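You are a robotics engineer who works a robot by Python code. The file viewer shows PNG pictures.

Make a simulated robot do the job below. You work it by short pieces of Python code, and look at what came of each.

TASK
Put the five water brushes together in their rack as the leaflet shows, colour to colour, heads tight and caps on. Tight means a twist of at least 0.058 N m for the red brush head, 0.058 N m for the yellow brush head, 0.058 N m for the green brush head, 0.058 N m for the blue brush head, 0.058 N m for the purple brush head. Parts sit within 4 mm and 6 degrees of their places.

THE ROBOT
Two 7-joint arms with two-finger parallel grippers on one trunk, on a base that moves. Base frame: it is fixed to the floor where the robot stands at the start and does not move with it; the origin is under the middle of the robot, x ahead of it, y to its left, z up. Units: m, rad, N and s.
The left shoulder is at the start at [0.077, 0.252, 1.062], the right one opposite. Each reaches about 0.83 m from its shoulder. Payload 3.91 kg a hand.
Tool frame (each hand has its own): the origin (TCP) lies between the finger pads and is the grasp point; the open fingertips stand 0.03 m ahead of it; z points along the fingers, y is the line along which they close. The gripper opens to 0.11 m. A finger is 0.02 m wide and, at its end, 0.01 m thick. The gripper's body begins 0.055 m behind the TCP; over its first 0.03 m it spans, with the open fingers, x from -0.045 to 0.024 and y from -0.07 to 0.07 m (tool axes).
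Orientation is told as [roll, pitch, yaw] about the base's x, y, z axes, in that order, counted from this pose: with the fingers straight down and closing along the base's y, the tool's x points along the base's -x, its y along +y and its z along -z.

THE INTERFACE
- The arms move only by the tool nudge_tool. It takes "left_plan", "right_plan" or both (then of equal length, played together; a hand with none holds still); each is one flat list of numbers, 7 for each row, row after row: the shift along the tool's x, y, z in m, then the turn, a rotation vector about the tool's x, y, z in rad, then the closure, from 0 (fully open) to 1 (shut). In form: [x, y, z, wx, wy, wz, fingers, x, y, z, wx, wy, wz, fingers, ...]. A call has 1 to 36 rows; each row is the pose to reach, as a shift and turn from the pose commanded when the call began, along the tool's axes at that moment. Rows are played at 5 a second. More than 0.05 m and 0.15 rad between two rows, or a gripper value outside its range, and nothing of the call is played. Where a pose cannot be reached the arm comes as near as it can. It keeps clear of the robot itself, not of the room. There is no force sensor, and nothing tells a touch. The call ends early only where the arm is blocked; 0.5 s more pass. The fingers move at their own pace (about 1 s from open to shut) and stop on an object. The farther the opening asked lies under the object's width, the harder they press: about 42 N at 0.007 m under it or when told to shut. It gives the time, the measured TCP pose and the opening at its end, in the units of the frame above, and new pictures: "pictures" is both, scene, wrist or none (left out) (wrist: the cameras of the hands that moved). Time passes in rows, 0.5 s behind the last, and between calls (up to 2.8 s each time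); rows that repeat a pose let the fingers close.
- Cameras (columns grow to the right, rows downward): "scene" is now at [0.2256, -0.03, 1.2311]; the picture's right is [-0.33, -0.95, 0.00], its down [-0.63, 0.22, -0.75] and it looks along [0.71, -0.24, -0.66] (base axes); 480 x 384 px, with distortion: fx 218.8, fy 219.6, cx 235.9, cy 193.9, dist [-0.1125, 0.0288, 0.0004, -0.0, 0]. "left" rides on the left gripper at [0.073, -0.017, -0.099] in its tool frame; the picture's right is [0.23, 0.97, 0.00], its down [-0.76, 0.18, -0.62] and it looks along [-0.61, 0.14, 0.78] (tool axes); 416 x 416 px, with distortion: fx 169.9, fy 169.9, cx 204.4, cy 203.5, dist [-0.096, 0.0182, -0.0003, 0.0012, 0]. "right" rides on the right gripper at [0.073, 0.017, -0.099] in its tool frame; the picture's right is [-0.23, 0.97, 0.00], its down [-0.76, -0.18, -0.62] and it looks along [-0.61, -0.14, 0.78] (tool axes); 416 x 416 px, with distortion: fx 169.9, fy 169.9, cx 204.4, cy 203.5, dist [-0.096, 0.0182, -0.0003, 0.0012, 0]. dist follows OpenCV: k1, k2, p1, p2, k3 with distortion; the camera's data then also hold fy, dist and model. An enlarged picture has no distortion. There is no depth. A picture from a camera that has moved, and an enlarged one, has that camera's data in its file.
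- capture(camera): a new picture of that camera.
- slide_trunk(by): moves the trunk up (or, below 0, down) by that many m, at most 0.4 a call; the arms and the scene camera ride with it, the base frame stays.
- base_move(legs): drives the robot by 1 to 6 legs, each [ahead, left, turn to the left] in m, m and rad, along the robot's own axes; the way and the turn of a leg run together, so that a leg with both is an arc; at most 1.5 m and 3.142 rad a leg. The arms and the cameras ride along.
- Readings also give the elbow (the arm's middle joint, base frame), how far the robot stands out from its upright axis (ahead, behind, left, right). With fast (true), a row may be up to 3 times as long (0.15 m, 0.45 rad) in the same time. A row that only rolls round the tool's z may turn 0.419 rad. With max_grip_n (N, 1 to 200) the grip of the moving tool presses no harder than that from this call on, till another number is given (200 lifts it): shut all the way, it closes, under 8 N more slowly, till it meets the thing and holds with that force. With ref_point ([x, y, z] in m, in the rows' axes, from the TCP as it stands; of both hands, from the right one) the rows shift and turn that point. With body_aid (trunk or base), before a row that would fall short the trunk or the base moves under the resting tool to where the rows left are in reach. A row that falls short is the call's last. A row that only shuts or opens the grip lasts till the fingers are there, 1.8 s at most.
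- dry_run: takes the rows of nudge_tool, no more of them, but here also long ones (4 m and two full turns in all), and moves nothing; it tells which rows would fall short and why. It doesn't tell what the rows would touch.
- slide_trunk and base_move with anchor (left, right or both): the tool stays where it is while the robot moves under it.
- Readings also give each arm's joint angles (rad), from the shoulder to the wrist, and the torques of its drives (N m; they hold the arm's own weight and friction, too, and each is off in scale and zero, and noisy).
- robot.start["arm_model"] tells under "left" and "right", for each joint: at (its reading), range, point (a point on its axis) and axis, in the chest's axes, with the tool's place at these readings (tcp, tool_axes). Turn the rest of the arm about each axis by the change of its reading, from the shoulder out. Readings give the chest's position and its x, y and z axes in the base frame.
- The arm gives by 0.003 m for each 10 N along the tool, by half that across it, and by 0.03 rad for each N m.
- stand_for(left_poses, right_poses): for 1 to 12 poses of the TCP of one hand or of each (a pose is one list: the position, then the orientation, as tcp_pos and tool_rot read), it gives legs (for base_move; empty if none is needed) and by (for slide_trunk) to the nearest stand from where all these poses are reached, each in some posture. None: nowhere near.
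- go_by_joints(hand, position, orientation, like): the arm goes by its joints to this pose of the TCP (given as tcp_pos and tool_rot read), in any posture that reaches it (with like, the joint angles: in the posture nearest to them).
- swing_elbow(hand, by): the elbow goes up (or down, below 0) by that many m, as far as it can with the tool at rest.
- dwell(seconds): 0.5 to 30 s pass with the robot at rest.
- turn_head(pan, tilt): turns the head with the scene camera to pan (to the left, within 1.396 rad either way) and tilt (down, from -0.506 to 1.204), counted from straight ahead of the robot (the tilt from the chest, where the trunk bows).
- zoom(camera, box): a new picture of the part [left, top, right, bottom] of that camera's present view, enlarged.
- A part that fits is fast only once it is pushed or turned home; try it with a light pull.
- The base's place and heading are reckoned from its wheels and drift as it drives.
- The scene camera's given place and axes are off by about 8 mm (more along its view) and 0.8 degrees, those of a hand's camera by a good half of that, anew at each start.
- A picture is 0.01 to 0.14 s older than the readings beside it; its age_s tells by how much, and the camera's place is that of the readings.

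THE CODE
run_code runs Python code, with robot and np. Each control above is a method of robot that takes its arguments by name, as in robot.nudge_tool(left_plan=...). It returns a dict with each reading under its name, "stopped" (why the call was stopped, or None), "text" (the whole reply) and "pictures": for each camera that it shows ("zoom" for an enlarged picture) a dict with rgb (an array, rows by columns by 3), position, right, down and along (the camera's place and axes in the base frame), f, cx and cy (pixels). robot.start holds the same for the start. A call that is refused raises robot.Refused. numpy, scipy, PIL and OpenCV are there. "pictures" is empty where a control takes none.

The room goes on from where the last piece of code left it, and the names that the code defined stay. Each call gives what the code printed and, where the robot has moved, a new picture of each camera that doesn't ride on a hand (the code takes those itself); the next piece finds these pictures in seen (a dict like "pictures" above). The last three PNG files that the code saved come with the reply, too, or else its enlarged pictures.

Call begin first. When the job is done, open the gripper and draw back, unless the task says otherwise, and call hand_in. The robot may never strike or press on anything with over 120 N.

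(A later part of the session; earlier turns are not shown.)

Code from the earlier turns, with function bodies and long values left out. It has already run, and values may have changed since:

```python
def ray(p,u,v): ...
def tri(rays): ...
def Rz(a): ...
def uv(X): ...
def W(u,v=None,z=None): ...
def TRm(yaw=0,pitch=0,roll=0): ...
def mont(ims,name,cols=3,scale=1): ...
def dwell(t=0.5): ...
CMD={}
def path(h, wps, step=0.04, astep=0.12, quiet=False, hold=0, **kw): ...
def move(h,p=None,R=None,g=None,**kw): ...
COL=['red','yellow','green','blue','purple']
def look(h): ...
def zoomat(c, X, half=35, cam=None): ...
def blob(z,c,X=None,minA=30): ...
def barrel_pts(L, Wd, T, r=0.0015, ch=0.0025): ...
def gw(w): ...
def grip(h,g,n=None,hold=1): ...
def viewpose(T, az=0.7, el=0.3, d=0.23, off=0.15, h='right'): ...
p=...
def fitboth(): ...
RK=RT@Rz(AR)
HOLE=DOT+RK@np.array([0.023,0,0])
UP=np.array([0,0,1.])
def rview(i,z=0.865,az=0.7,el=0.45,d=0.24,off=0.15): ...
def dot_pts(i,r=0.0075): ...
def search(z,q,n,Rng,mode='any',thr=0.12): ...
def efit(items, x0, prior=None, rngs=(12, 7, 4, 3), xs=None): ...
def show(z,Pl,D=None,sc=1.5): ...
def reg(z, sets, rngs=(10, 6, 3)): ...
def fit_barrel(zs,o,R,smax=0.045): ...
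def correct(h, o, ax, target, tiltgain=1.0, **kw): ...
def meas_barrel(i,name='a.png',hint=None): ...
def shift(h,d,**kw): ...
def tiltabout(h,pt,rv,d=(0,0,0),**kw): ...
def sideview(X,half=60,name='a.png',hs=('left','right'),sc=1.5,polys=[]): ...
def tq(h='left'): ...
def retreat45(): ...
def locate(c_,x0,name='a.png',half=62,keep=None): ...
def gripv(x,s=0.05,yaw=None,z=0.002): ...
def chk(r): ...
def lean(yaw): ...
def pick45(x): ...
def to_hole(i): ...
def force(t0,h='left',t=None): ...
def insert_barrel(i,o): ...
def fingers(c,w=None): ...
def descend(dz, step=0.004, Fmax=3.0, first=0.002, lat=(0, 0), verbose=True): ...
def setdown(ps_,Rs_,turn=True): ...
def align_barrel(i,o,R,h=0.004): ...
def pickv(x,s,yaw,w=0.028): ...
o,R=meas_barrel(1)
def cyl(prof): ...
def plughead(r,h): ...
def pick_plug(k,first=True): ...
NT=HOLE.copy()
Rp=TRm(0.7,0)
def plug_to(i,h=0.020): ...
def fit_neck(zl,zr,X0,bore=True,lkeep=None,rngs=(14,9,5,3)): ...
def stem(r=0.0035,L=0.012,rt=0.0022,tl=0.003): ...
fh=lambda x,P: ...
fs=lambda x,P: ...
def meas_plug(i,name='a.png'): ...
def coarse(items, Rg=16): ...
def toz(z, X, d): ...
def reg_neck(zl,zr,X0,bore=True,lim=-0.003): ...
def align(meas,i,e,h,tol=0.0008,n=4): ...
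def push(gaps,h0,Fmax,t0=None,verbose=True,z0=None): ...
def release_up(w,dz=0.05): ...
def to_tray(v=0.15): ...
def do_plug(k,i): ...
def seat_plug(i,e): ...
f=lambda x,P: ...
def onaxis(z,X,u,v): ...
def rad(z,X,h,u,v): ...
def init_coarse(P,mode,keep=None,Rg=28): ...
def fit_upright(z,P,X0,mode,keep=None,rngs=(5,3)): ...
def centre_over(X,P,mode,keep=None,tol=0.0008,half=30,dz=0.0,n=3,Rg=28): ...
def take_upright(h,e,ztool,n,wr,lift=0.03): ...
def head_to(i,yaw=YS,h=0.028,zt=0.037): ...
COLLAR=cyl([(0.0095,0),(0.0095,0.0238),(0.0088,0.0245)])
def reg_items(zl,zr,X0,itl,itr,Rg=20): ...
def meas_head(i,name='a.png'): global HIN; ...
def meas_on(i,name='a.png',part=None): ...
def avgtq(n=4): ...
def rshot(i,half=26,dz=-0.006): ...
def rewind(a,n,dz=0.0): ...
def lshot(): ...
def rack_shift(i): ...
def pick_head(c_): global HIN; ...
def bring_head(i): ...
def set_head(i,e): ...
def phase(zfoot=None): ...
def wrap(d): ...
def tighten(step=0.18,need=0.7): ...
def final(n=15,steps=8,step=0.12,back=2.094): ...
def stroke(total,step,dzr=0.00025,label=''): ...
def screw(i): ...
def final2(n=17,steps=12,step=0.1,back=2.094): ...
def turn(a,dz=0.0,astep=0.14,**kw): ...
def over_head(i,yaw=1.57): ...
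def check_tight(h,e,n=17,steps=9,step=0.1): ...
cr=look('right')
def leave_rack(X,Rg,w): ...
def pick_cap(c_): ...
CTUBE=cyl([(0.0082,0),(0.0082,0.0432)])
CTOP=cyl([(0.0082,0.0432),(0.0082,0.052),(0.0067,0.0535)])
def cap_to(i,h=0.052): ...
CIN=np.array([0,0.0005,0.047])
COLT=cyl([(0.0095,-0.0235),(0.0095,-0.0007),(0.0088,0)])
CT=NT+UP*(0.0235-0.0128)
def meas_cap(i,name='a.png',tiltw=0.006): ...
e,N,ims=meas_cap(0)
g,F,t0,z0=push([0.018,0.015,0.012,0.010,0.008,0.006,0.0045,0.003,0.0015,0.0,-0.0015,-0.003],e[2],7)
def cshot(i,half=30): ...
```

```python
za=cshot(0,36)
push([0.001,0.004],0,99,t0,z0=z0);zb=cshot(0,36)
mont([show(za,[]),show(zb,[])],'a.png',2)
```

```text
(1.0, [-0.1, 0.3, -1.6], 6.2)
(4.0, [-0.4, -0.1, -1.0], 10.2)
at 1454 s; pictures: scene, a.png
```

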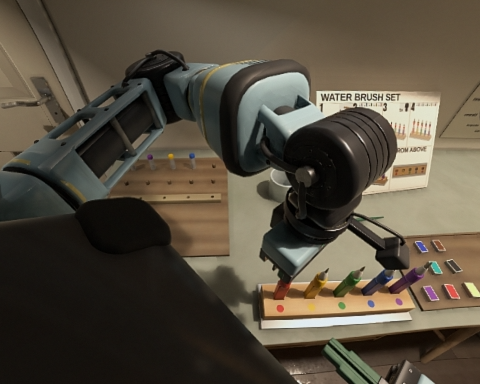

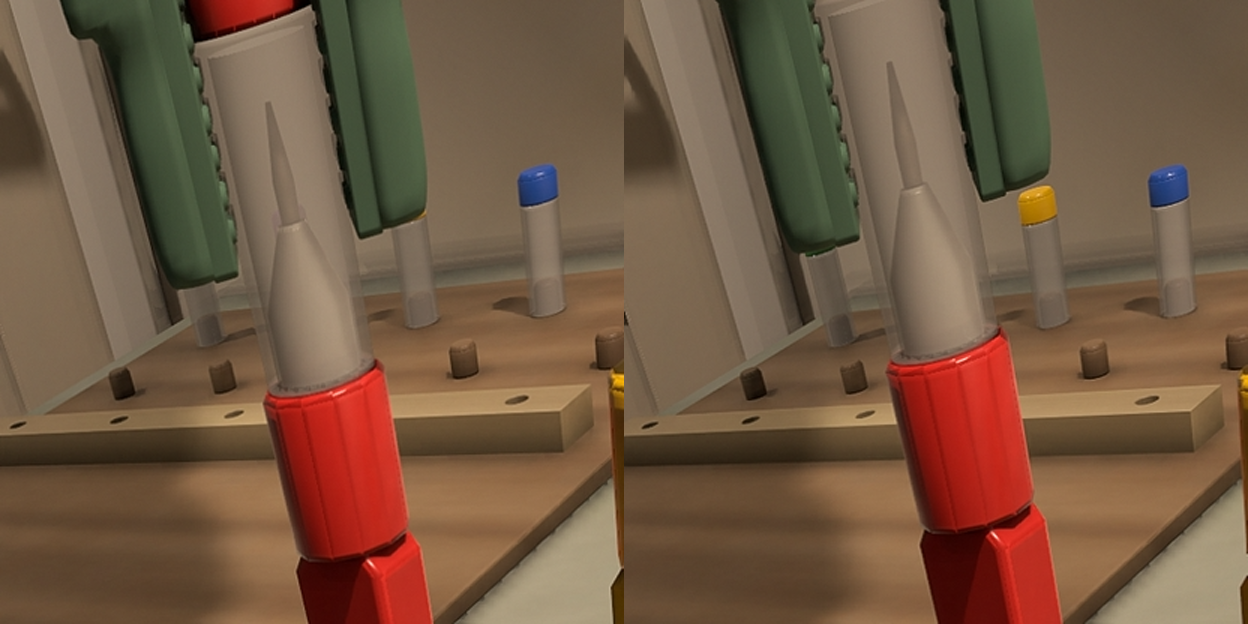

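```python
def finish_cap(i,t0,z0):
    g,F,_,_=push([0.001,-0.002,-0.0035,-0.005,-0.0065],0,11,t0,z0=z0,verbose=False);print('home',g,F.round(1))
    push([-0.001],0,99,t0,z0=z0,verbose=False)
    release_up(0.028,0.052)
    return show(zoomat(look('right'),CT[i]+UP*0.005,52),[])
def bring_cap(i):
    cap_to(i,0.048)
    e,N,ims=meas_cap0(i)
    assert np.linalg.norm(e[:2])<0.006
    chk(move('left',CMD['left'][0]-e*[1,1,0]-UP*0.006,step=0.004,quiet=True))
    chk(move('left',CMD['left'][0]-UP*(e[2]-0.006-0.028),step=0.004,quiet=True));dwell(0.5)
    e,N,ims=meas_cap(i,None)
    if np.linalg.norm(e[:2])>0.0008:
        chk(move('left',CMD['left'][0]-e*[0.9,0.9,0]-UP*0.004,step=0.002,quiet=True));dwell(0.5);e,N,ims=meas_cap(i,None)
    return e,ims
def meas_cap0(i):
    # high above the tip: the hand camera alone, with the cap's known place in the hand
    cl=look('left');F0=cl['tp']+cl['tR']@CIN;zl=zoomat(cl,CT[i],36)
    tw=zl['position']-CT[i];tw[2]=0;tw/=np.linalg.norm(tw);kp=lambda X,n:(X@tw>-0.005)
    X=init_coarse(COLT,'any',kp,20)(zl,CT[i]);X,m,D=fit_upright(zl,COLT,X,'any',kp)
    print('head',uv(X),round(m,2),'offset',(RK.T@(F0-X)*1000).round(2));return F0-X,X,[show(zl,[COLT+X],D)]
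d0=finish_cap(0,t0,z0)
ims0=pick_cap('yellow')
e,ims=bring_cap(1)
mont([d0,ims0[1]]+ims,'a.png',2,0.8)
```

```text
home -0.005 [-2.6  0.8 12.9]
width 0.0279
part [0.9855 0.2722 0.8083] in tool [  3.7  -3.2 103.3] 0.38
part [0.9856 0.2715 0.8083] in tool [  0.5   0.2 103.1] 0.39
part [0.9857 0.2715 0.8083] in tool [  0.4   0.7 103.4] 0.44
left uvz [0.9859 0.2716 0.8553] rpy [-0.004  0.003  1.58 ] w 0.0296 q [1.845, 1.459, -1.468, 1.47, -1.585, 1.426, -0.752] 
width 0.0165
pull [0.3 0.2 0.1]
left uvz [ 0.5604 -0.0753  1.0227] rpy [-0.006  0.001  0.711] w 0.0162 q [2.203, 0.424, -1.353, 2.028, -1.36, 1.759, 0.005] 
head [ 0.563  -0.0776  0.9215] 0.96 offset [-2.71  2.3  54.47]
head [ 0.5626 -0.0781  0.9215] (0.67, 0.39, [0.9, -0.1]) cap in tool [-1.3  0.7 47.7] tilt [-0.01   0.002] 0.82 offset [ 2.86 -0.07 26.4 ]
head [ 0.5631 -0.078   0.9215] (0.76, 0.43, [0.7, 0.2]) cap in tool [-1.2  0.6 47.3] tilt [-0.015  0.004] 1.08 offset [-0.03 -0.18 23.27]
at 1485 s; pictures: scene, a.png
```

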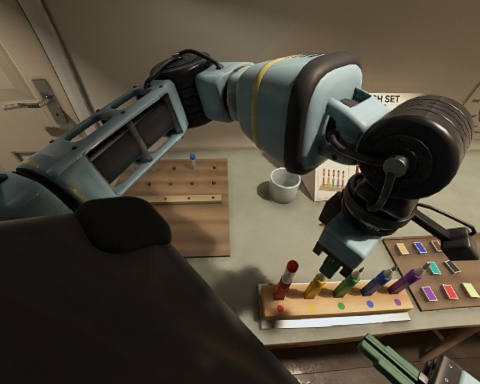

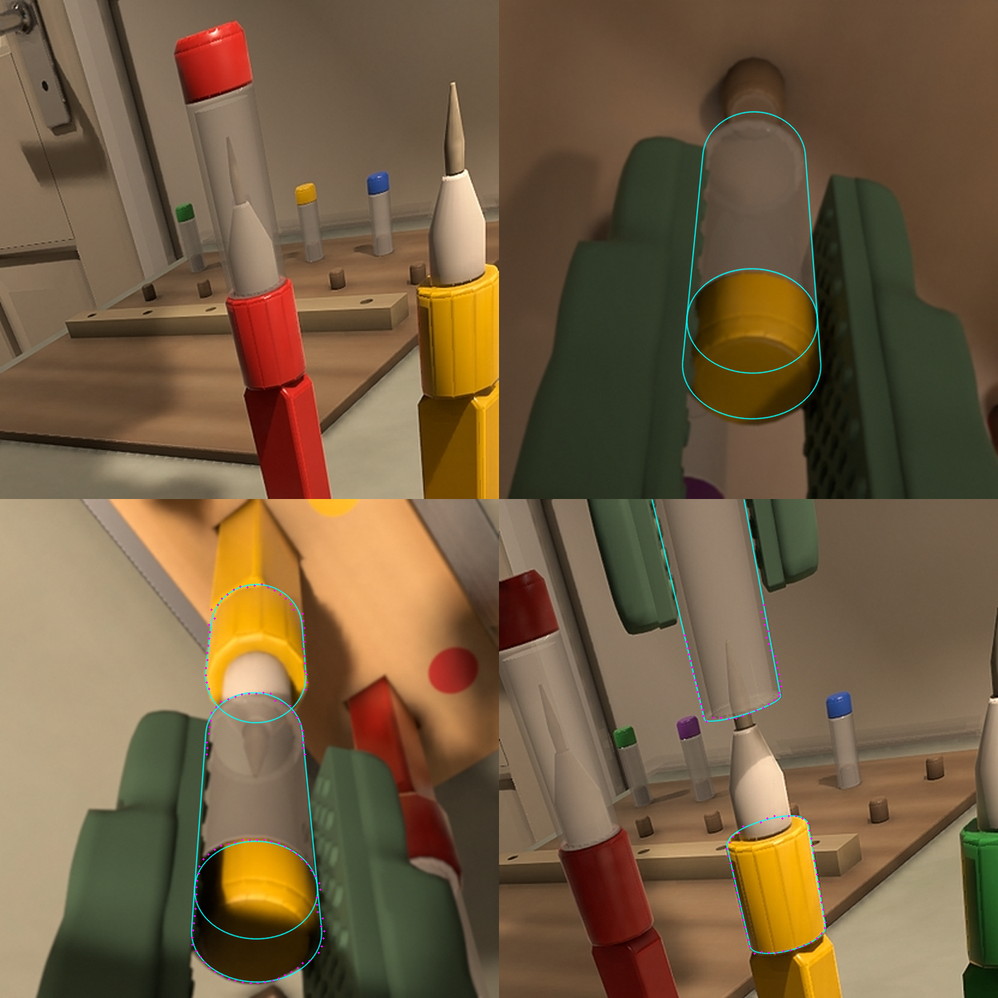

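```python
def collar_z(i,z):
    d=coarse([(z,COLT,CT[i],'any',None)],40);return float(d[2]/ (z['down'][2]**2))*1000
def seat_cap(i,e):
    grip('left',1.0,32)
    g,F,t0,z0=push([0.018,0.014,0.010,0.007,0.004,0.002,0.0,-0.0015,-0.003,-0.0045,-0.006],e[2],8,verbose=False);print('stop',g,F.round(1))
    za=cshot(i,36)
    if g>0.0: return None,za,za
    push([0.001,0.004],0,99,t0,z0=z0,verbose=False);zb=cshot(i,36)
    rise=collar_z(i,zb)-collar_z(i,za);print('brush rose mm',round(rise,1))
    return (t0,z0,rise),za,zb
def bring_cap(i):
    cap_to(i,0.048)
    e,N,ims=meas_cap0(i)
    assert np.linalg.norm(e[:2])<0.006
    chk(move('left',CMD['left'][0]-e*[0.7,0.7,0]-UP*0.004,step=0.004,quiet=True))
    chk(move('left',CMD['left'][0]-UP*(e[2]-0.004-0.038),step=0.004,quiet=True));dwell(0.5)
    e,N,ims=meas_cap(i,None);assert np.linalg.norm(e[:2])<0.004
    chk(move('left',CMD['left'][0]-e*[0.9,0.9,0]-UP*0.003,step=0.003,quiet=True))
    chk(move('left',CMD['left'][0]-UP*(e[2]-0.003-0.027),step=0.003,quiet=True));dwell(0.5)
    e,N,ims=meas_cap(i,None)
    if np.linalg.norm(e[:2])>0.0008:
        chk(move('left',CMD['left'][0]-e*[0.9,0.9,0]-UP*0.004,step=0.002,quiet=True));dwell(0.5);e,N,ims=meas_cap(i,None)
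    return e,ims
res_,za,zb=seat_cap(1,e)
mont([show(za,[]),show(zb,[])],'b.png',2,0.7)
assert res_ and res_[2]>2
d0=finish_cap(1,*res_[:2])
ims0=pick_cap('green')
e,ims=bring_cap(2)
mont([d0,ims0[1]]+ims,'a.png',2,0.7)
```

```text
width 0.0156
stop -0.003 [ 0.5  2.  10.3]
brush rose mm -1.3
Traceback (most recent call last):
  File "code115", line 27, in <module>
    assert res_ and res_[2]>2
           ^^^^^^^^^^^^^^^^^^
AssertionError
at 1496 s; pictures: scene, b.png
```

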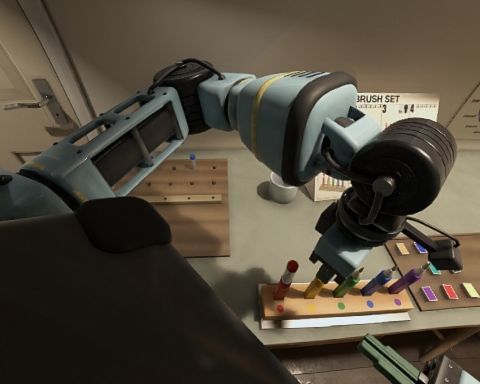

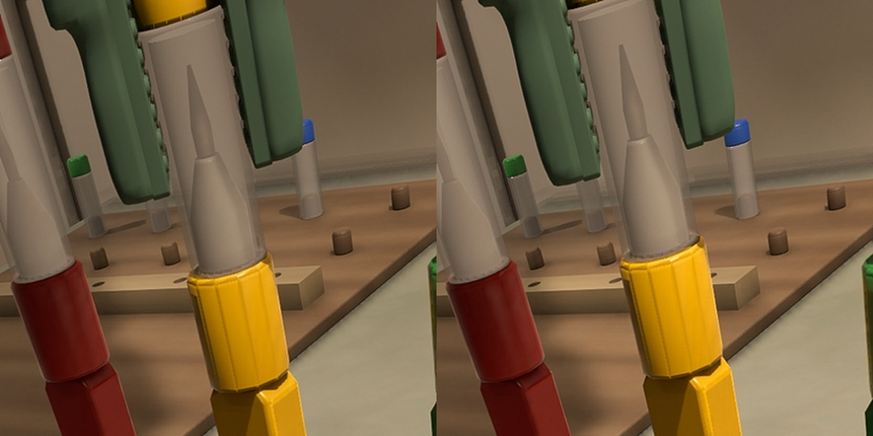

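```python
def collar_z(i,z):
    cont=blob(z,COL[i],CT[i]-UP*0.012);P=np.array([tri([ray(z,*q),(CT[i],UP)])[0][2] for q in cont[::8]]);return P.max()*1000
print(collar_z(1,za),collar_z(1,zb))
d0=finish_cap(1,*res_[:2])
ims0=pick_cap('green')
e,ims=bring_cap(2)
mont([d0,ims0[1]]+ims,'a.png',2,0.7)
```

```text
920.5252345656118 923.5743275212253
home -0.005 [ 1.3  3.3 11.8]
width 0.0277
part [0.9794 0.4077 0.8083] in tool [  3.3  -5.8 103.4] 0.45
part [0.9798 0.4076 0.8083] in tool [  0.8   1.3 102.8] 0.41
part [0.9798 0.408  0.8083] in tool [  0.2  -0.6 102.6] 0.42
left uvz [0.9814 0.4091 0.8557] rpy [-0.002  0.004  1.581] w 0.0298 q [1.841, 1.693, -1.564, 1.415, -1.503, 1.346, -1.045] 
width 0.0162
pull [ 0.2 -0.1 -0.7]
left uvz [ 0.5611 -0.1365  1.0213] rpy [-0.002  0.002  0.711] w 0.0162 q [2.047, 0.253, -1.234, 1.785, -1.529, 1.897, -0.096] 
head [ 0.5634 -0.1374  0.9215] 0.62 offset [-1.64  0.47 52.14]
head [ 0.5635 -0.1378  0.9215] (0.45, 0.4, [1.3, -0.1]) cap in tool [ 0.2  0.6 47.1] tilt [-0.019 -0.003] 0.75 offset [ 0.5  -0.16 39.26]
head [ 0.5643 -0.1376  0.9215] (0.58, 0.39, [0.7, 1.2]) cap in tool [-0.1  0.7 47.6] tilt [-0.012  0.002] 0.96 offset [-0.36  0.07 27.94]
at 1529 s; pictures: scene, a.png
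```

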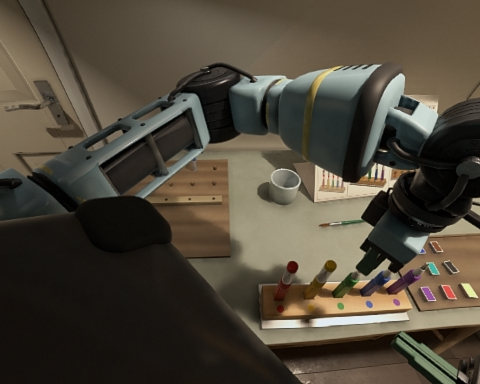

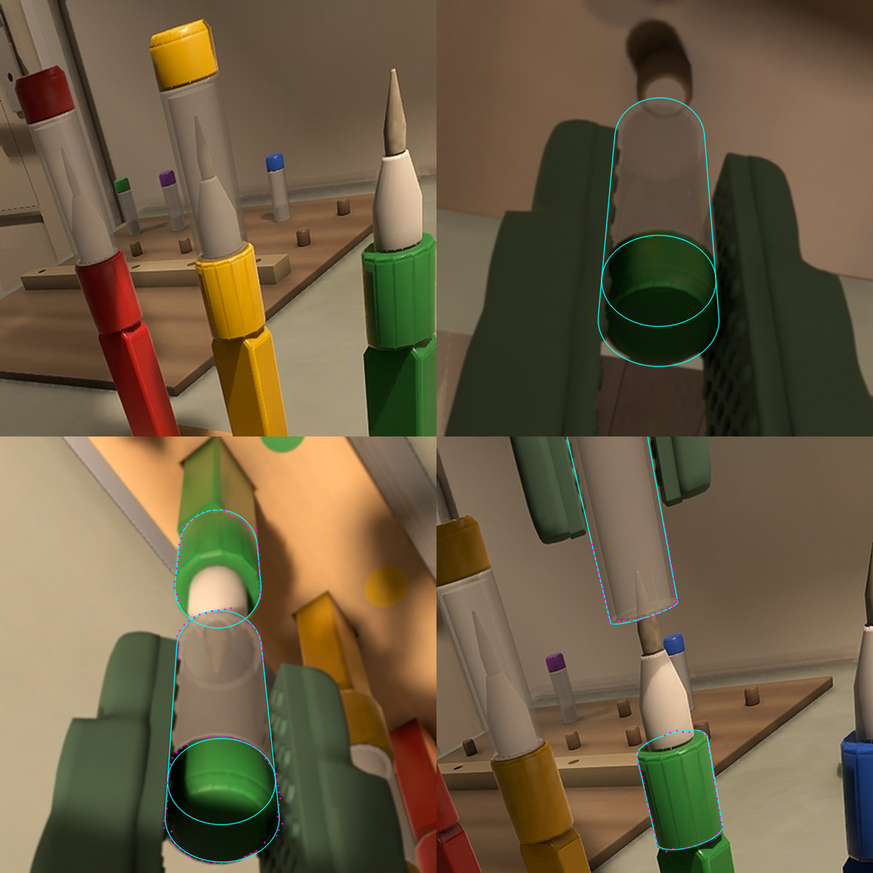

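```python
def bring_cap(i):
    cap_to(i,0.053)
    e,N,ims=meas_cap0(i)
    assert np.linalg.norm(e[:2])<0.006
    chk(move('left',CMD['left'][0]-e*[0.7,0.7,0]-UP*0.004,step=0.004,quiet=True))
    chk(move('left',CMD['left'][0]-UP*(e[2]-0.004-0.041),step=0.004,quiet=True));dwell(0.5)
    e,N,ims=meas_cap(i,None);assert np.linalg.norm(e[:2])<0.004
    chk(move('left',CMD['left'][0]-e*[0.9,0.9,0]-UP*0.003,step=0.003,quiet=True))
    chk(move('left',CMD['left'][0]-UP*(e[2]-0.003-0.030),step=0.003,quiet=True));dwell(0.5)
    e,N,ims=meas_cap(i,None)
    if np.linalg.norm(e[:2])>0.0008:
        chk(move('left',CMD['left'][0]-e*[0.9,0.9,0]-UP*0.004,step=0.002,quiet=True));dwell(0.5);e,N,ims=meas_cap(i,None)
    return e,ims
res_,za,zb=seat_cap(2,e)
mont([show(za,[]),show(zb,[])],'b.png',2,0.6)
assert res_ and res_[2]>2
d0=finish_cap(2,*res_[:2])
ims0=pick_cap('blue')
e,ims=bring_cap(3)
mont([d0,ims0[1]]+ims,'a.png',2,0.7)
```

```text
width 0.0157
stop -0.0045 [ 0.3  1.1 13.5]
brush rose mm 2.9
home -0.005 [ 0.9  1.8 15.3]
width 0.0278
part [0.9885 0.2035 0.8083] in tool [  4.5  -4.8 102. ] 0.51
part [0.9886 0.2036 0.8083] in tool [ -1.5   1.3 103.6] 0.46
left uvz [0.9884 0.2031 0.8558] rpy [-0.004  0.006  1.576] w 0.0296 q [1.876, 1.299, -1.511, 1.405, -1.602, 1.424, -0.658] 
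width 0.0164
pull [-2.7  0.  -2.5]
left uvz [ 0.5638 -0.1983  1.0259] rpy [-0.001  0.     0.705] w 0.0164 q [2.129, 0.122, -1.319, 1.503, -1.534, 1.833, -0.243] 
head [ 0.565  -0.1972  0.9215] 0.47 offset [-0.82 -0.38 57.56]
head [ 0.5648 -0.1973  0.9215] (0.42, 0.19, [0.8, -0.4]) cap in tool [-1.6  0.5 47.3] tilt [-0.031 -0.009] 0.72 offset [ 1.09  1.71 41.69]
head [ 0.5651 -0.1977  0.9215] (0.48, 0.19, [0.4, -0.3]) cap in tool [-1.1  0.5 46.8] tilt [-0.02  -0.002] 0.87 offset [ 0.33  0.7  30.79]
at 1570 s; pictures: scene, b.png, a.png
```

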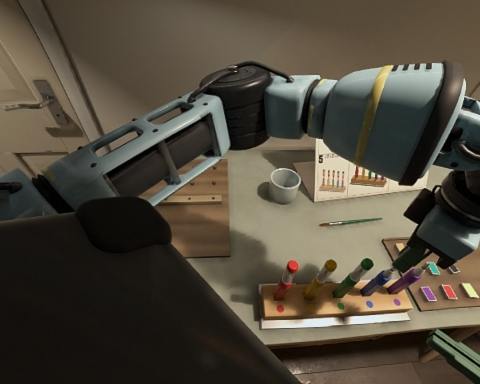

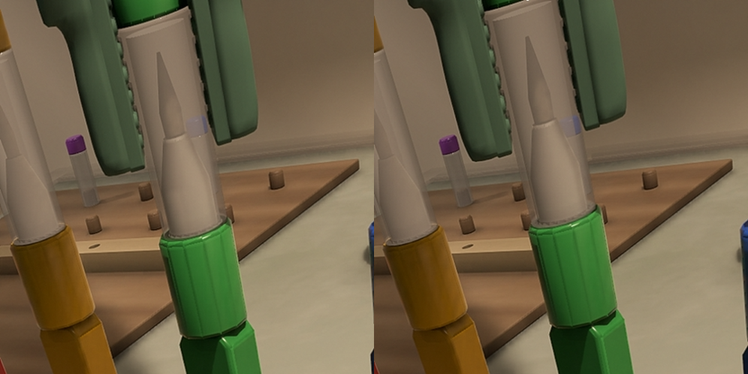

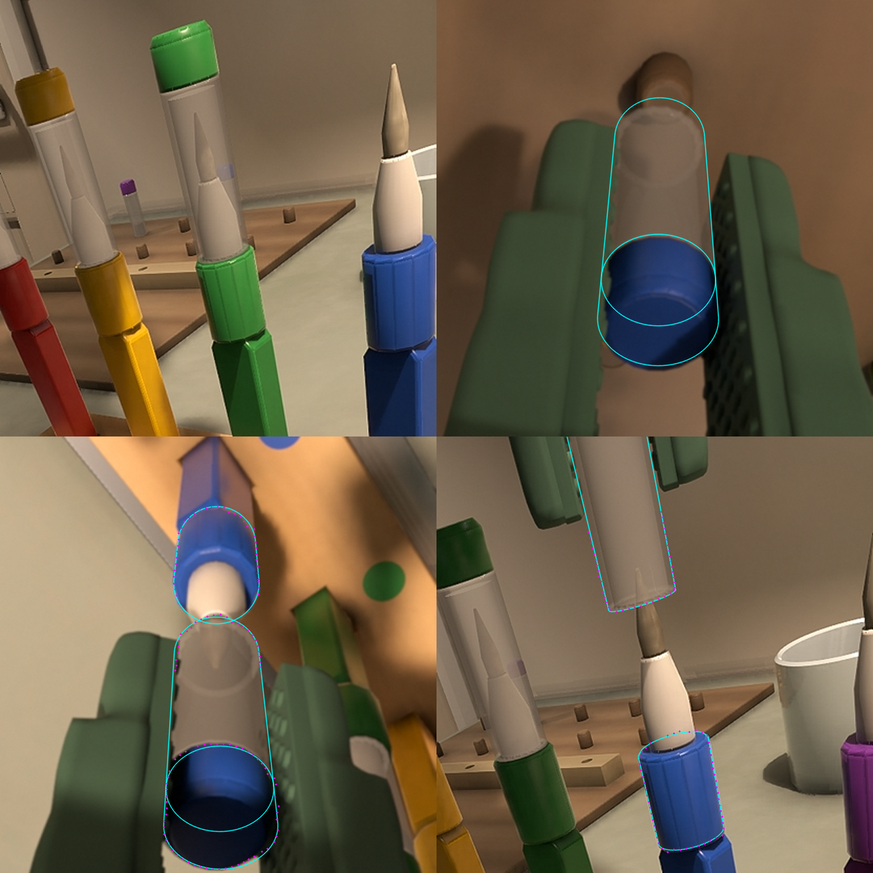

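```python
chk(move('left',CMD['left'][0]-e*[0.7,0.7,0],quiet=True))
res_,za,zb=seat_cap(3,e)
mont([show(za,[]),show(zb,[])],'b.png',2,0.6)
assert res_ and res_[2]>2
d0=finish_cap(3,*res_[:2])
ims0=pick_cap('purple')
e,ims=bring_cap(4)
mont([d0,ims0[1]]+ims,'a.png',2,0.7)
```

```text
width 0.0159
stop -0.0045 [-1.1  0.4 12.1]
brush rose mm 4.0
home -0.005 [ 0.1  1.4 12.1]
width 0.0276
part [0.9825 0.3401 0.8083] in tool [  4.2  -7.  104.3] 0.42
part [0.9826 0.3396 0.8083] in tool [  1.6   1.3 103.7] 0.32
part [0.9836 0.3392 0.8083] in tool [  0.    1.3 102.1] 0.36
left uvz [0.9826 0.3405 0.8551] rpy [-0.001 -0.001  1.574] w 0.0297 q [1.742, 1.587, -1.414, 1.463, -1.545, 1.388, -0.894] 
width 0.0163
pull [ 0.4  0.6 -1.2]
left uvz [ 0.5656 -0.2573  1.0293] rpy [-0.003  0.002  0.712] w 0.0162 q [2.246, -0.033, -1.449, 1.175, -1.466, 1.737, -0.403] 
head [ 0.5658 -0.2571  0.9215] 0.39 offset [-0.91 -0.24 60.44]
head [ 0.5651 -0.2574  0.9215] (0.44, 0.29, [1.5, -0.9]) cap in tool [-0.9  0.8 47.9] tilt [-0.021 -0.014] 1.0 offset [ 1.15  1.64 38.48]
head [ 0.5647 -0.2572  0.9215] (0.48, 0.29, [1.9, -1.1]) cap in tool [-0.6  0.8 47.4] tilt [-0.017 -0.007] 0.89 offset [ 0.19 -0.39 29.7 ]
at 1617 s; pictures: scene, b.png, a.png
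```

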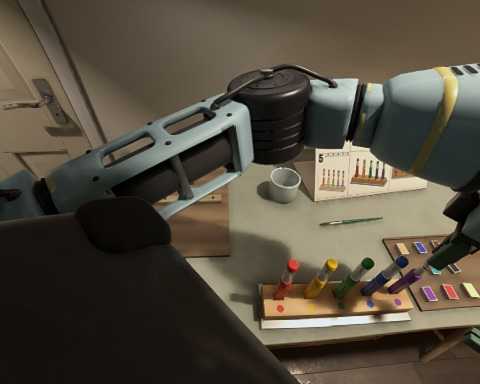

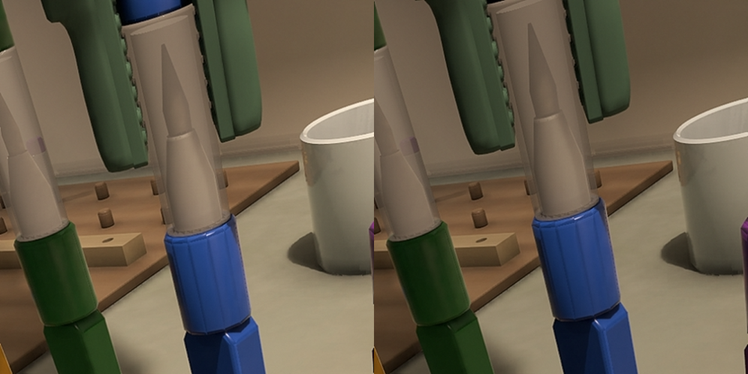

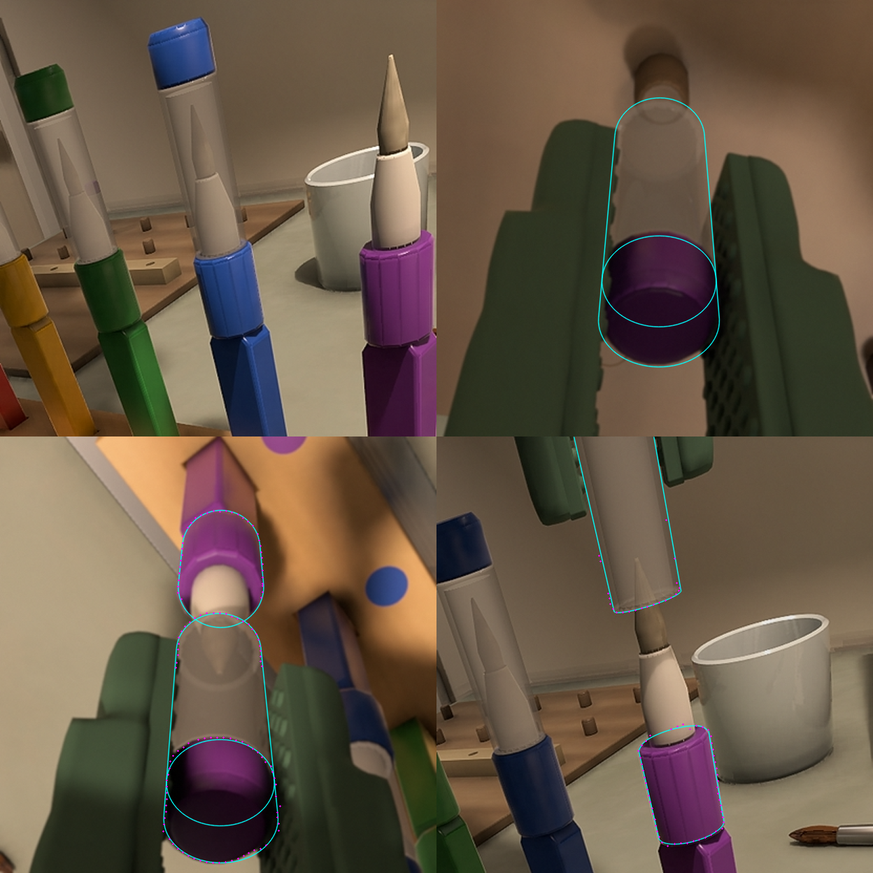

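```python
res_,za,zb=seat_cap(4,e)
mont([show(za,[]),show(zb,[])],'b.png',2,0.6)
assert res_ and res_[2]>2
d0=finish_cap(4,*res_[:2])
p=CMD['left'][0].copy();p[2]=1.04
chk(path('left',[(p,None),(W(0.68,-0.18,1.04),TRm(0.7,0)),(W(0.76,0.14,1.02),TRm(0.5,0))]))
p,R=viewpose((0.563,-0.15,0.90),0.45,0.3,0.27,0.15);chk(move('right',p,R));dwell(1.0)
cr=look('right');zA=zoomat(cr,W(0.563,-0.138,0.90),105)
mont([show(zA,[],None,2.2)],'a.png',1)
```

```text
width 0.0159
stop -0.0045 [-0.1 -0.  10.4]
brush rose mm 0.7
Traceback (most recent call last):
  File "code119", line 4, in <module>
    assert res_ and res_[2]>2
           ^^^^^^^^^^^^^^^^^^
AssertionError
at 1629 s; pictures: scene, b.png
```

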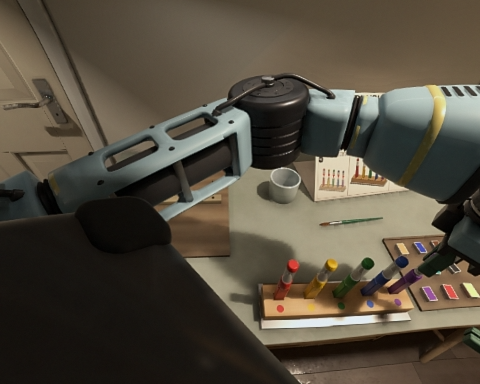

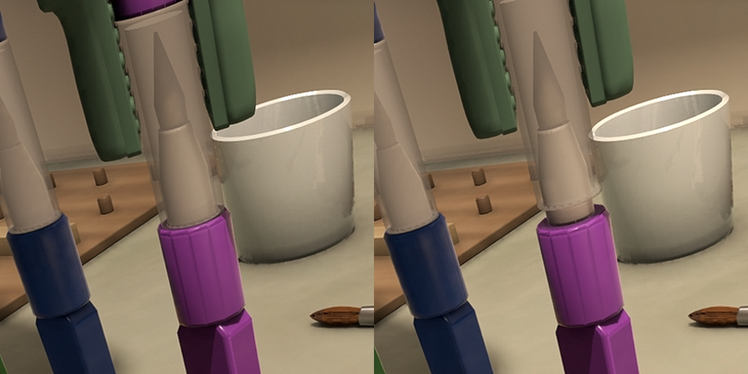

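```python
t0,z0=res_[:2]
push([0.010],0,99,t0,z0=z0,verbose=False);dwell(0.5)
e,N,ims=meas_cap(4,None)
chk(move('left',CMD['left'][0]-np.clip(e,-0.001,0.001)*[0.8,0.8,0],quiet=True))
g,F,_,_=push([0.005,0.002,0.0,-0.0015,-0.003,-0.0045,-0.006,-0.007,-0.008,-0.009],0,16,t0,z0=z0)
dwell(0.5);za=cshot(4,36)
push([0.0,0.004],0,99,t0,z0=z0,verbose=False);zb=cshot(4,36)
print('rose',collar_z(4,zb)-collar_z(4,za))
mont(ims+[show(za,[]),show(zb,[])],'a.png',2,0.8)
```

```text
head [ 0.5648 -0.2573  0.9215] (0.72, 0.27, [1.8, -1.1]) cap in tool [-0.8  0.6 48.5] tilt [-0.019  0.009] 1.15 offset [ 0.5  -0.79 10.53]
(5.0, [-0.0, -0.4, -0.0], 11.0)
(2.0, [-0.2, -0.0, 0.6], 8.0)
(0.0, [-0.2, 0.3, -0.3], 8.1)
(-1.5, [0.3, -0.1, 4.8], 7.6)
(-3.0, [0.3, 0.6, 7.2], 7.6)
(-4.5, [0.0, 0.9, 11.3], 7.6)
(-6.0, [0.4, 1.5, 14.2], 7.1)
(-7.0, [0.7, 1.9, 17.2], 7.1)
rose 4.699690462994909
at 1646 s; pictures: scene, a.png
```

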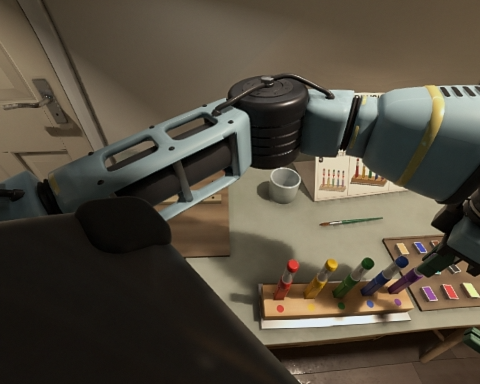

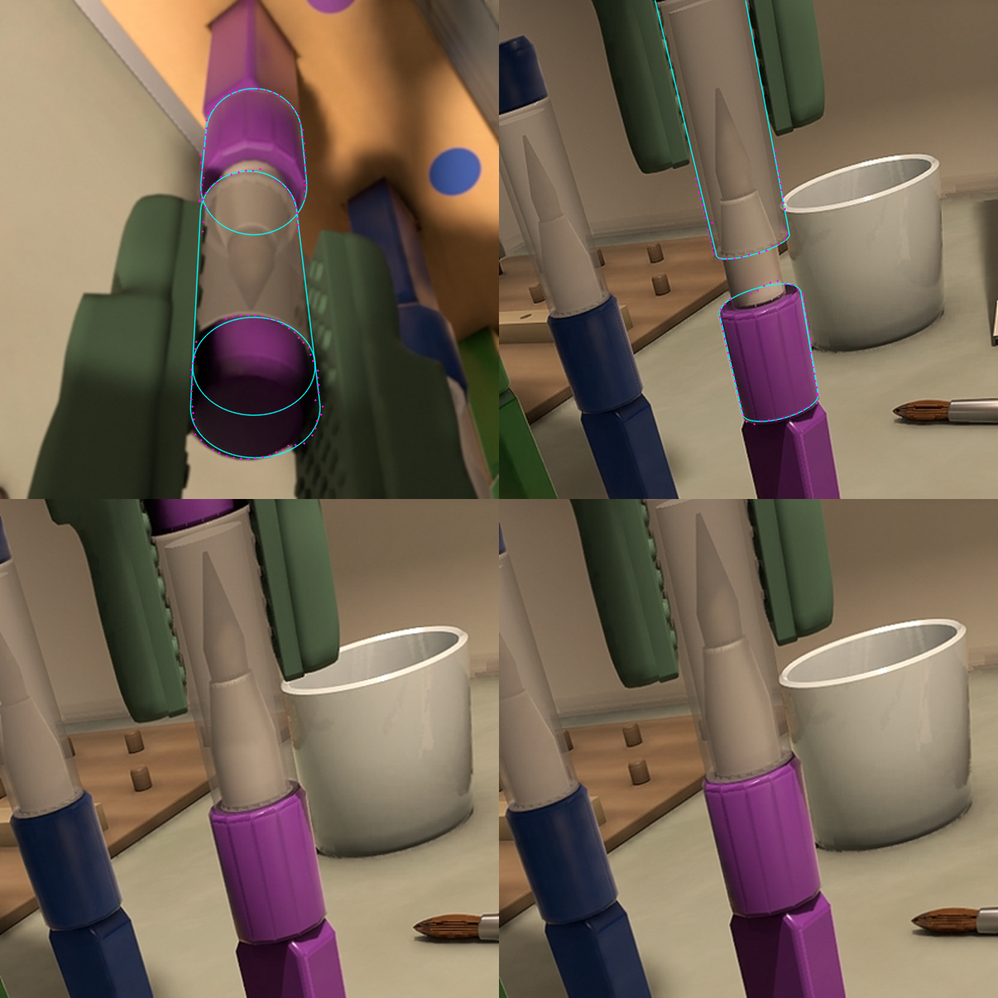

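```python
d0=finish_cap(4,t0,z0)
p=CMD['left'][0].copy();p[2]=1.04
chk(path('left',[(p,None),(W(0.68,-0.18,1.04),TRm(0.7,0)),(W(0.76,0.14,1.02),TRm(0.5,0))]))
p,R=viewpose((0.563,-0.17,0.90),0.45,0.3,0.26,0.15);chk(move('right',p,R));dwell(1.0)
cr=look('right');zA=zoomat(cr,W(0.563,-0.15,0.90),110)
mont([show(zA,[],None,2.2)],'a.png',1)
```

```text
home -0.0065 [ 0.3  1.6 14.8]
width 0.0278
left uvz [0.7571 0.1426 1.0252] rpy [-0.006 -0.002  0.512] w 0.0278 q [2.173, 1.339, -1.293, 2.224, -1.33, 1.843, -0.908] 
right uvz [ 0.4111 -0.2227  0.8927] rpy [-0.022  1.422 -2.717] w 0.0033 q [0.747, 1.168, -0.735, 2.239, -0.77, 0.354, -1.442]
at 1661 s; pictures: scene, a.png
```

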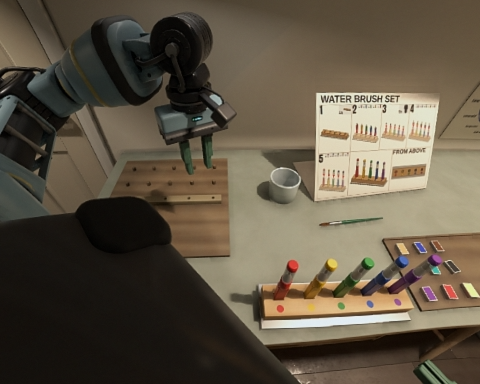

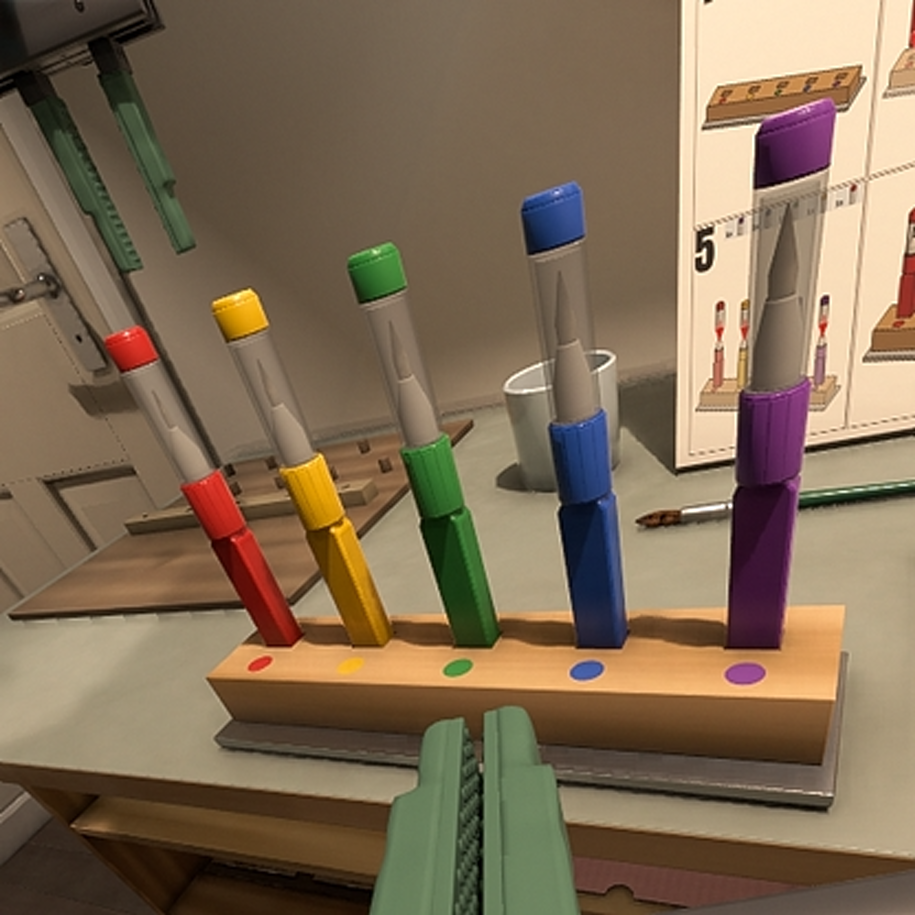

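```python
def inspect(i):
    rview(i,z=0.905,az=0.6,el=0.3,d=0.25,off=0.1)
    chk(path('left',[(NT[i]*[1,1,0]+W(0.045,0,1.035),TRm(np.pi-0.6,0))],quiet=True));dwell(0.5)
    cl=look('left');cr=look('right')
    zl=zoomat(cl,CT[i]+UP*0.015,62);zr=zoomat(cr,NT[i]-UP*0.003,72)
    base=HOLE[i]-UP*0.030
    BBb=barrel_pts(0.088,0.0187,0.0127,0.002)@(RK@np.array([[0,1,0],[-1,0,0],[0,0,1.]])).T
    a=reg(zr,[(dot_pts(i,0.007),'any',None)])
    off=CT[i][2]-base[2]
    f=lambda x,P:P+base+np.outer(P[:,2]-0.015,RK@np.array([x[0],x[1],0]))+UP*x[2]
    g=lambda x,P:f(x,P)+x[3]*zl['right']+x[4]*zl['down']
    kb=lambda X,n:(X[:,2]>0.033)&(X[:,2]<0.083)
    its=[(zr,BBb,f,'any',kb),(zr,COLT+UP*off,f,'any',None),(zr,CTOP+UP*off,f,'any',None),(zl,BBb,g,'any',kb),(zl,COLT+UP*off,g,'any',lambda X,n:X[:,2]<off-0.003),(zl,CTOP+UP*off,g,'any',None)]
    x,m,D=efit(its,np.zeros(5),rngs=(12,8,5,3),prior=lambda x:np.r_[x[3:]/0.0004],xs=[0.01,0.01,1e-3,1e-3,1e-3])
    print(COL[i],'lean deg',np.degrees(x[:2]).round(2),'cap top off mm',(x[:2]*150).round(1),'dz mm',round(x[2]*1000,1),'cam',(x[3:]*1000).round(1),a[0].round(1),round(m,2))
    return [show(z,[h_(x,BBb),h_(x,COLT+UP*off),h_(x,CTOP+UP*off)],None,1) for z,h_ in((zl,g),(zr,f))],x
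chk(path('left',[(W(0.70,0.03,1.035),TRm(1.6,0))],quiet=True))
out=[inspect(i) for i in range(5)]
mont([o_[0][0] for o_ in out]+[o_[0][1] for o_ in out],'a.png',5,0.75)
```

```text
red lean deg [-0.59 -0.37] cap top off mm [-1.6 -1. ] dz mm -0.5 cam [-1.2  0.9] [-0.1 -0.7] 0.36
yellow lean deg [-0.41 -0.28] cap top off mm [-1.1 -0.7] dz mm -0.1 cam [-1.1  0.9] [0.4 0.8] 0.33
green lean deg [-0.14 -0.18] cap top off mm [-0.4 -0.5] dz mm -0.1 cam [0.2 0.7] [0.5 0.8] 0.48
blue lean deg [-0.62 -0.3 ] cap top off mm [-1.6 -0.8] dz mm -0.9 cam [-1.2  0. ] [-0.  -0.2] 0.36
purple lean deg [-0.5  -0.34] cap top off mm [-1.3 -0.9] dz mm -0.0 cam [-1.4 -0. ] [ 0.2 -0.3] 0.5
at 1676 s; pictures: scene, a.png
```

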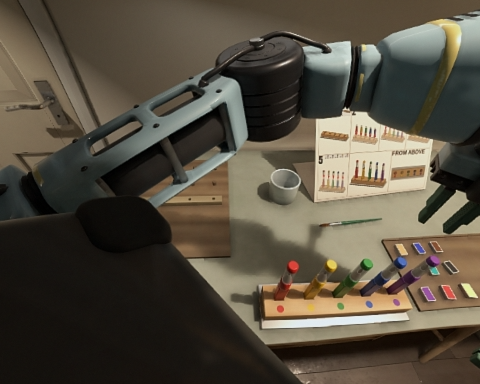

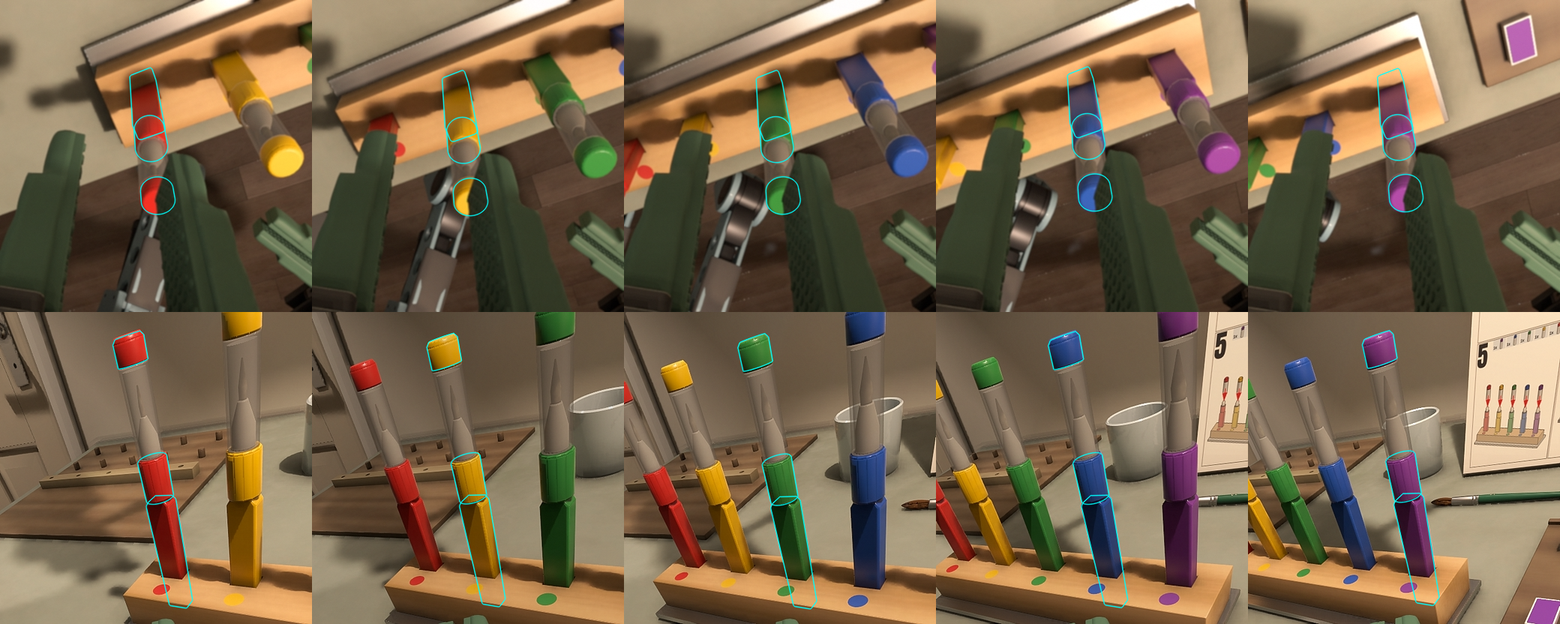

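```python
ZS=[]
BBb=barrel_pts(0.088,0.0187,0.0127,0.002)@(RK@np.array([[0,1,0],[-1,0,0],[0,0,1.]])).T
for i in(4,3,2,1,0):
    rview(i,z=0.885,az=0.75,el=0.4,d=0.24,off=0.1)
    chk(path('left',[(NT[i]*[1,1,0]+W(0.06,0,1.0+0.03),TRm(np.pi,0),gw(0.07))],quiet=True));dwell(0.5)
    cl=look('left');cr=look('right');zl=zoomat(cl,HOLE[i]+UP*0.012,30);zr=zoomat(cr,HOLE[i]+UP*0.018,30)
    reg(zr,[(dot_pts(i,0.007),'any',None)])
    base=HOLE[i]-UP*0.03
    f=lambda x,P:P@Rz(x[2]).T+base+W(x[0],x[1],0)
    kb=lambda X,n:(X[:,2]>0.032)&(X[:,2]<0.083)
    x,m,D=efit([(zr,BBb,f,'any',kb)],np.zeros(3),rngs=(8,5,3),prior=lambda x:x[:2]/0.0005,xs=[1e-3,1e-3,0.02])
    print(COL[i],'yaw deg',np.degrees(x[2]).round(1),(x[:2]*1000).round(1),round(m,2))
    ZS.append((zl,zr,D,f(x,BBb)))
mont([z[0]['rgb'] for z in ZS[::-1]],'a.png',3);mont([show(z[1],[z[3]],z[2],1) for z in ZS[::-1]],'b.png',3)
```

```text
purple yaw deg 12.3 [-0.  -0.4] 0.5
blue yaw deg 4.8 [-0.1  0.1] 0.42
green yaw deg 4.5 [ 0. -0.] 0.23
yellow yaw deg 2.0 [ 0. -0.] 0.27
red yaw deg 2.6 [-0.  0.] 0.35
at 1688 s; pictures: scene, a.png, b.png
```

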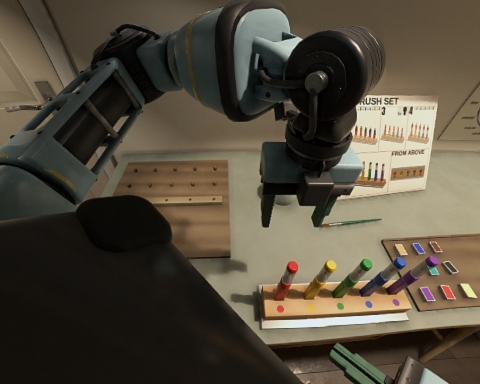

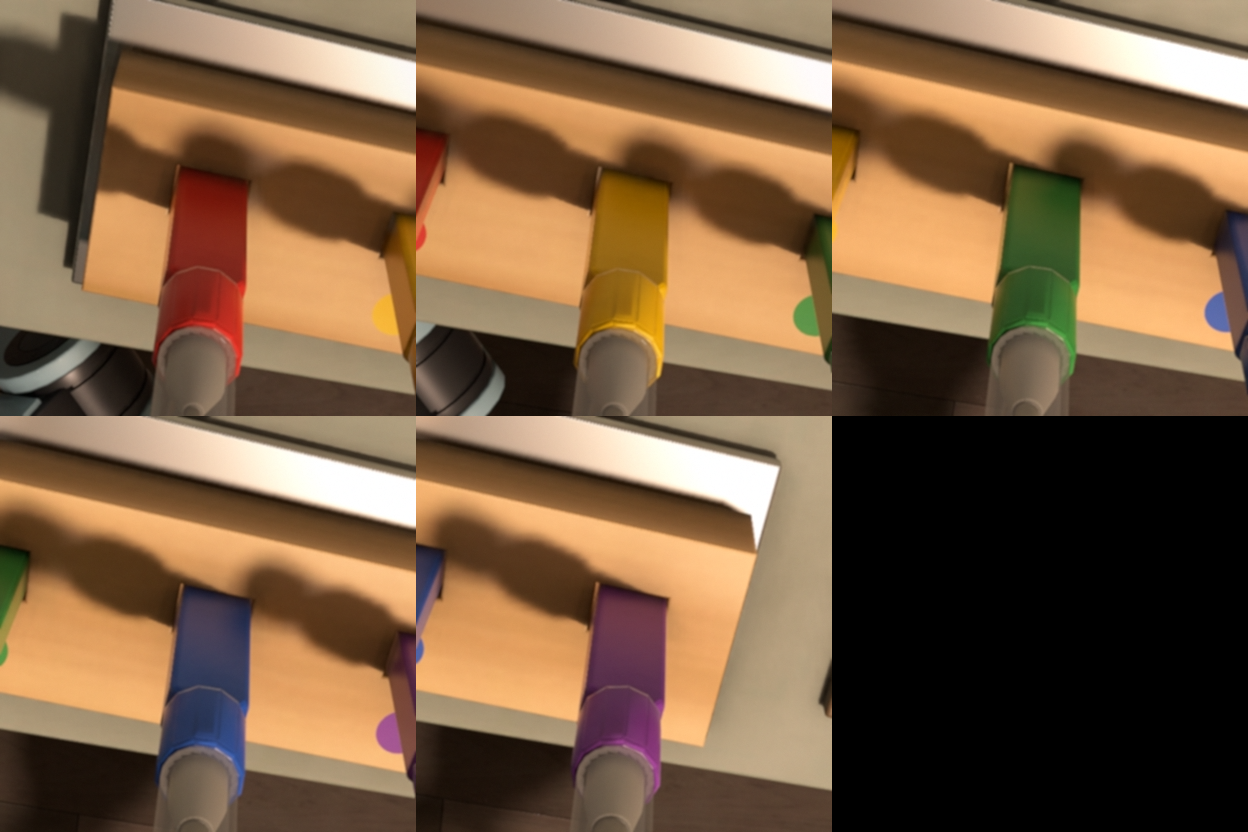

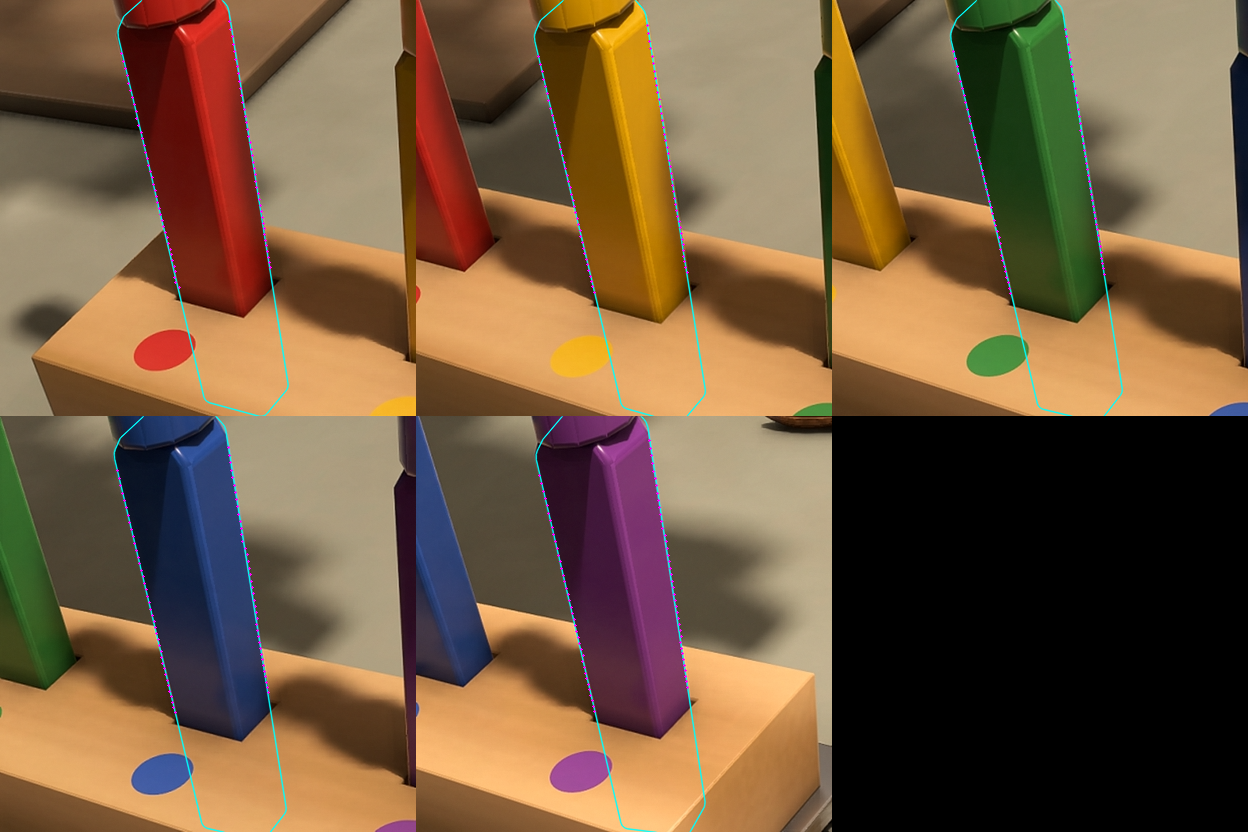

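```python
p,R=viewpose((0.53,-0.22,0.88),0.7,0.5,0.32);chk(move('right',p,R))
VW={i:[] for i in range(5)}
for yaw,order in((np.pi-1.12,range(5)),(1.12,range(4,-1,-1))):
    for i in order:
        d=np.array([np.cos(yaw),np.sin(yaw),0])
        chk(path('left',[(NT[i]*[1,1,0]-W(d*0.03)+UP*1.035,TRm(yaw,0),gw(0.08))],quiet=True));dwell(0.5)
        VW[i].append(zoomat(look('left'),HOLE[i]+UP*0.03,30))
ims=[]
for i in range(5):
    base=HOLE[i]-UP*0.03;kb=lambda X,n:(X[:,2]>0.036)&(X[:,2]<0.072)
    its=[]
    for k,z in enumerate(VW[i]):
        d0=coarse([(z,BBb,base,'any',kb)],10)
        its.append((z,BBb,(lambda k,z,d0:(lambda x,P:(P*[x[1],x[1],1])@Rz(x[0]).T+base+d0+x[2+k]*z['right']))(k,z,d0),'any',kb))
    x,m,D=efit(its,[0,1,0,0],rngs=(5,3,3),prior=lambda x:np.r_[x[2:]/0.002],xs=[0.02,0.02,1e-3,1e-3])
    print(COL[i],'yaw deg',np.degrees(x[0]).round(1),'scale',x[1].round(3),round(m,2))
    ims+=[show(it[0],[it[2](x,BBb)],D,1)[:,100:316] for it in its]
mont(ims[0::2]+ims[1::2],'a.png',5)
```

```text
right uvz [ 0.3584 -0.3423  0.9322] rpy [-0.014  1.221 -2.452] w 0.0033 q [1.129, 1.304, -0.824, 1.866, -0.606, 1.016, -1.47] 
red yaw deg 0.7 scale 1.026 0.15
yellow yaw deg -1.4 scale 1.012 0.15
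green yaw deg -0.7 scale 1.009 0.22
blue yaw deg -2.1 scale 1.01 0.09
purple yaw deg -1.3 scale 1.01 0.22
at 1707 s; pictures: scene, a.png
```

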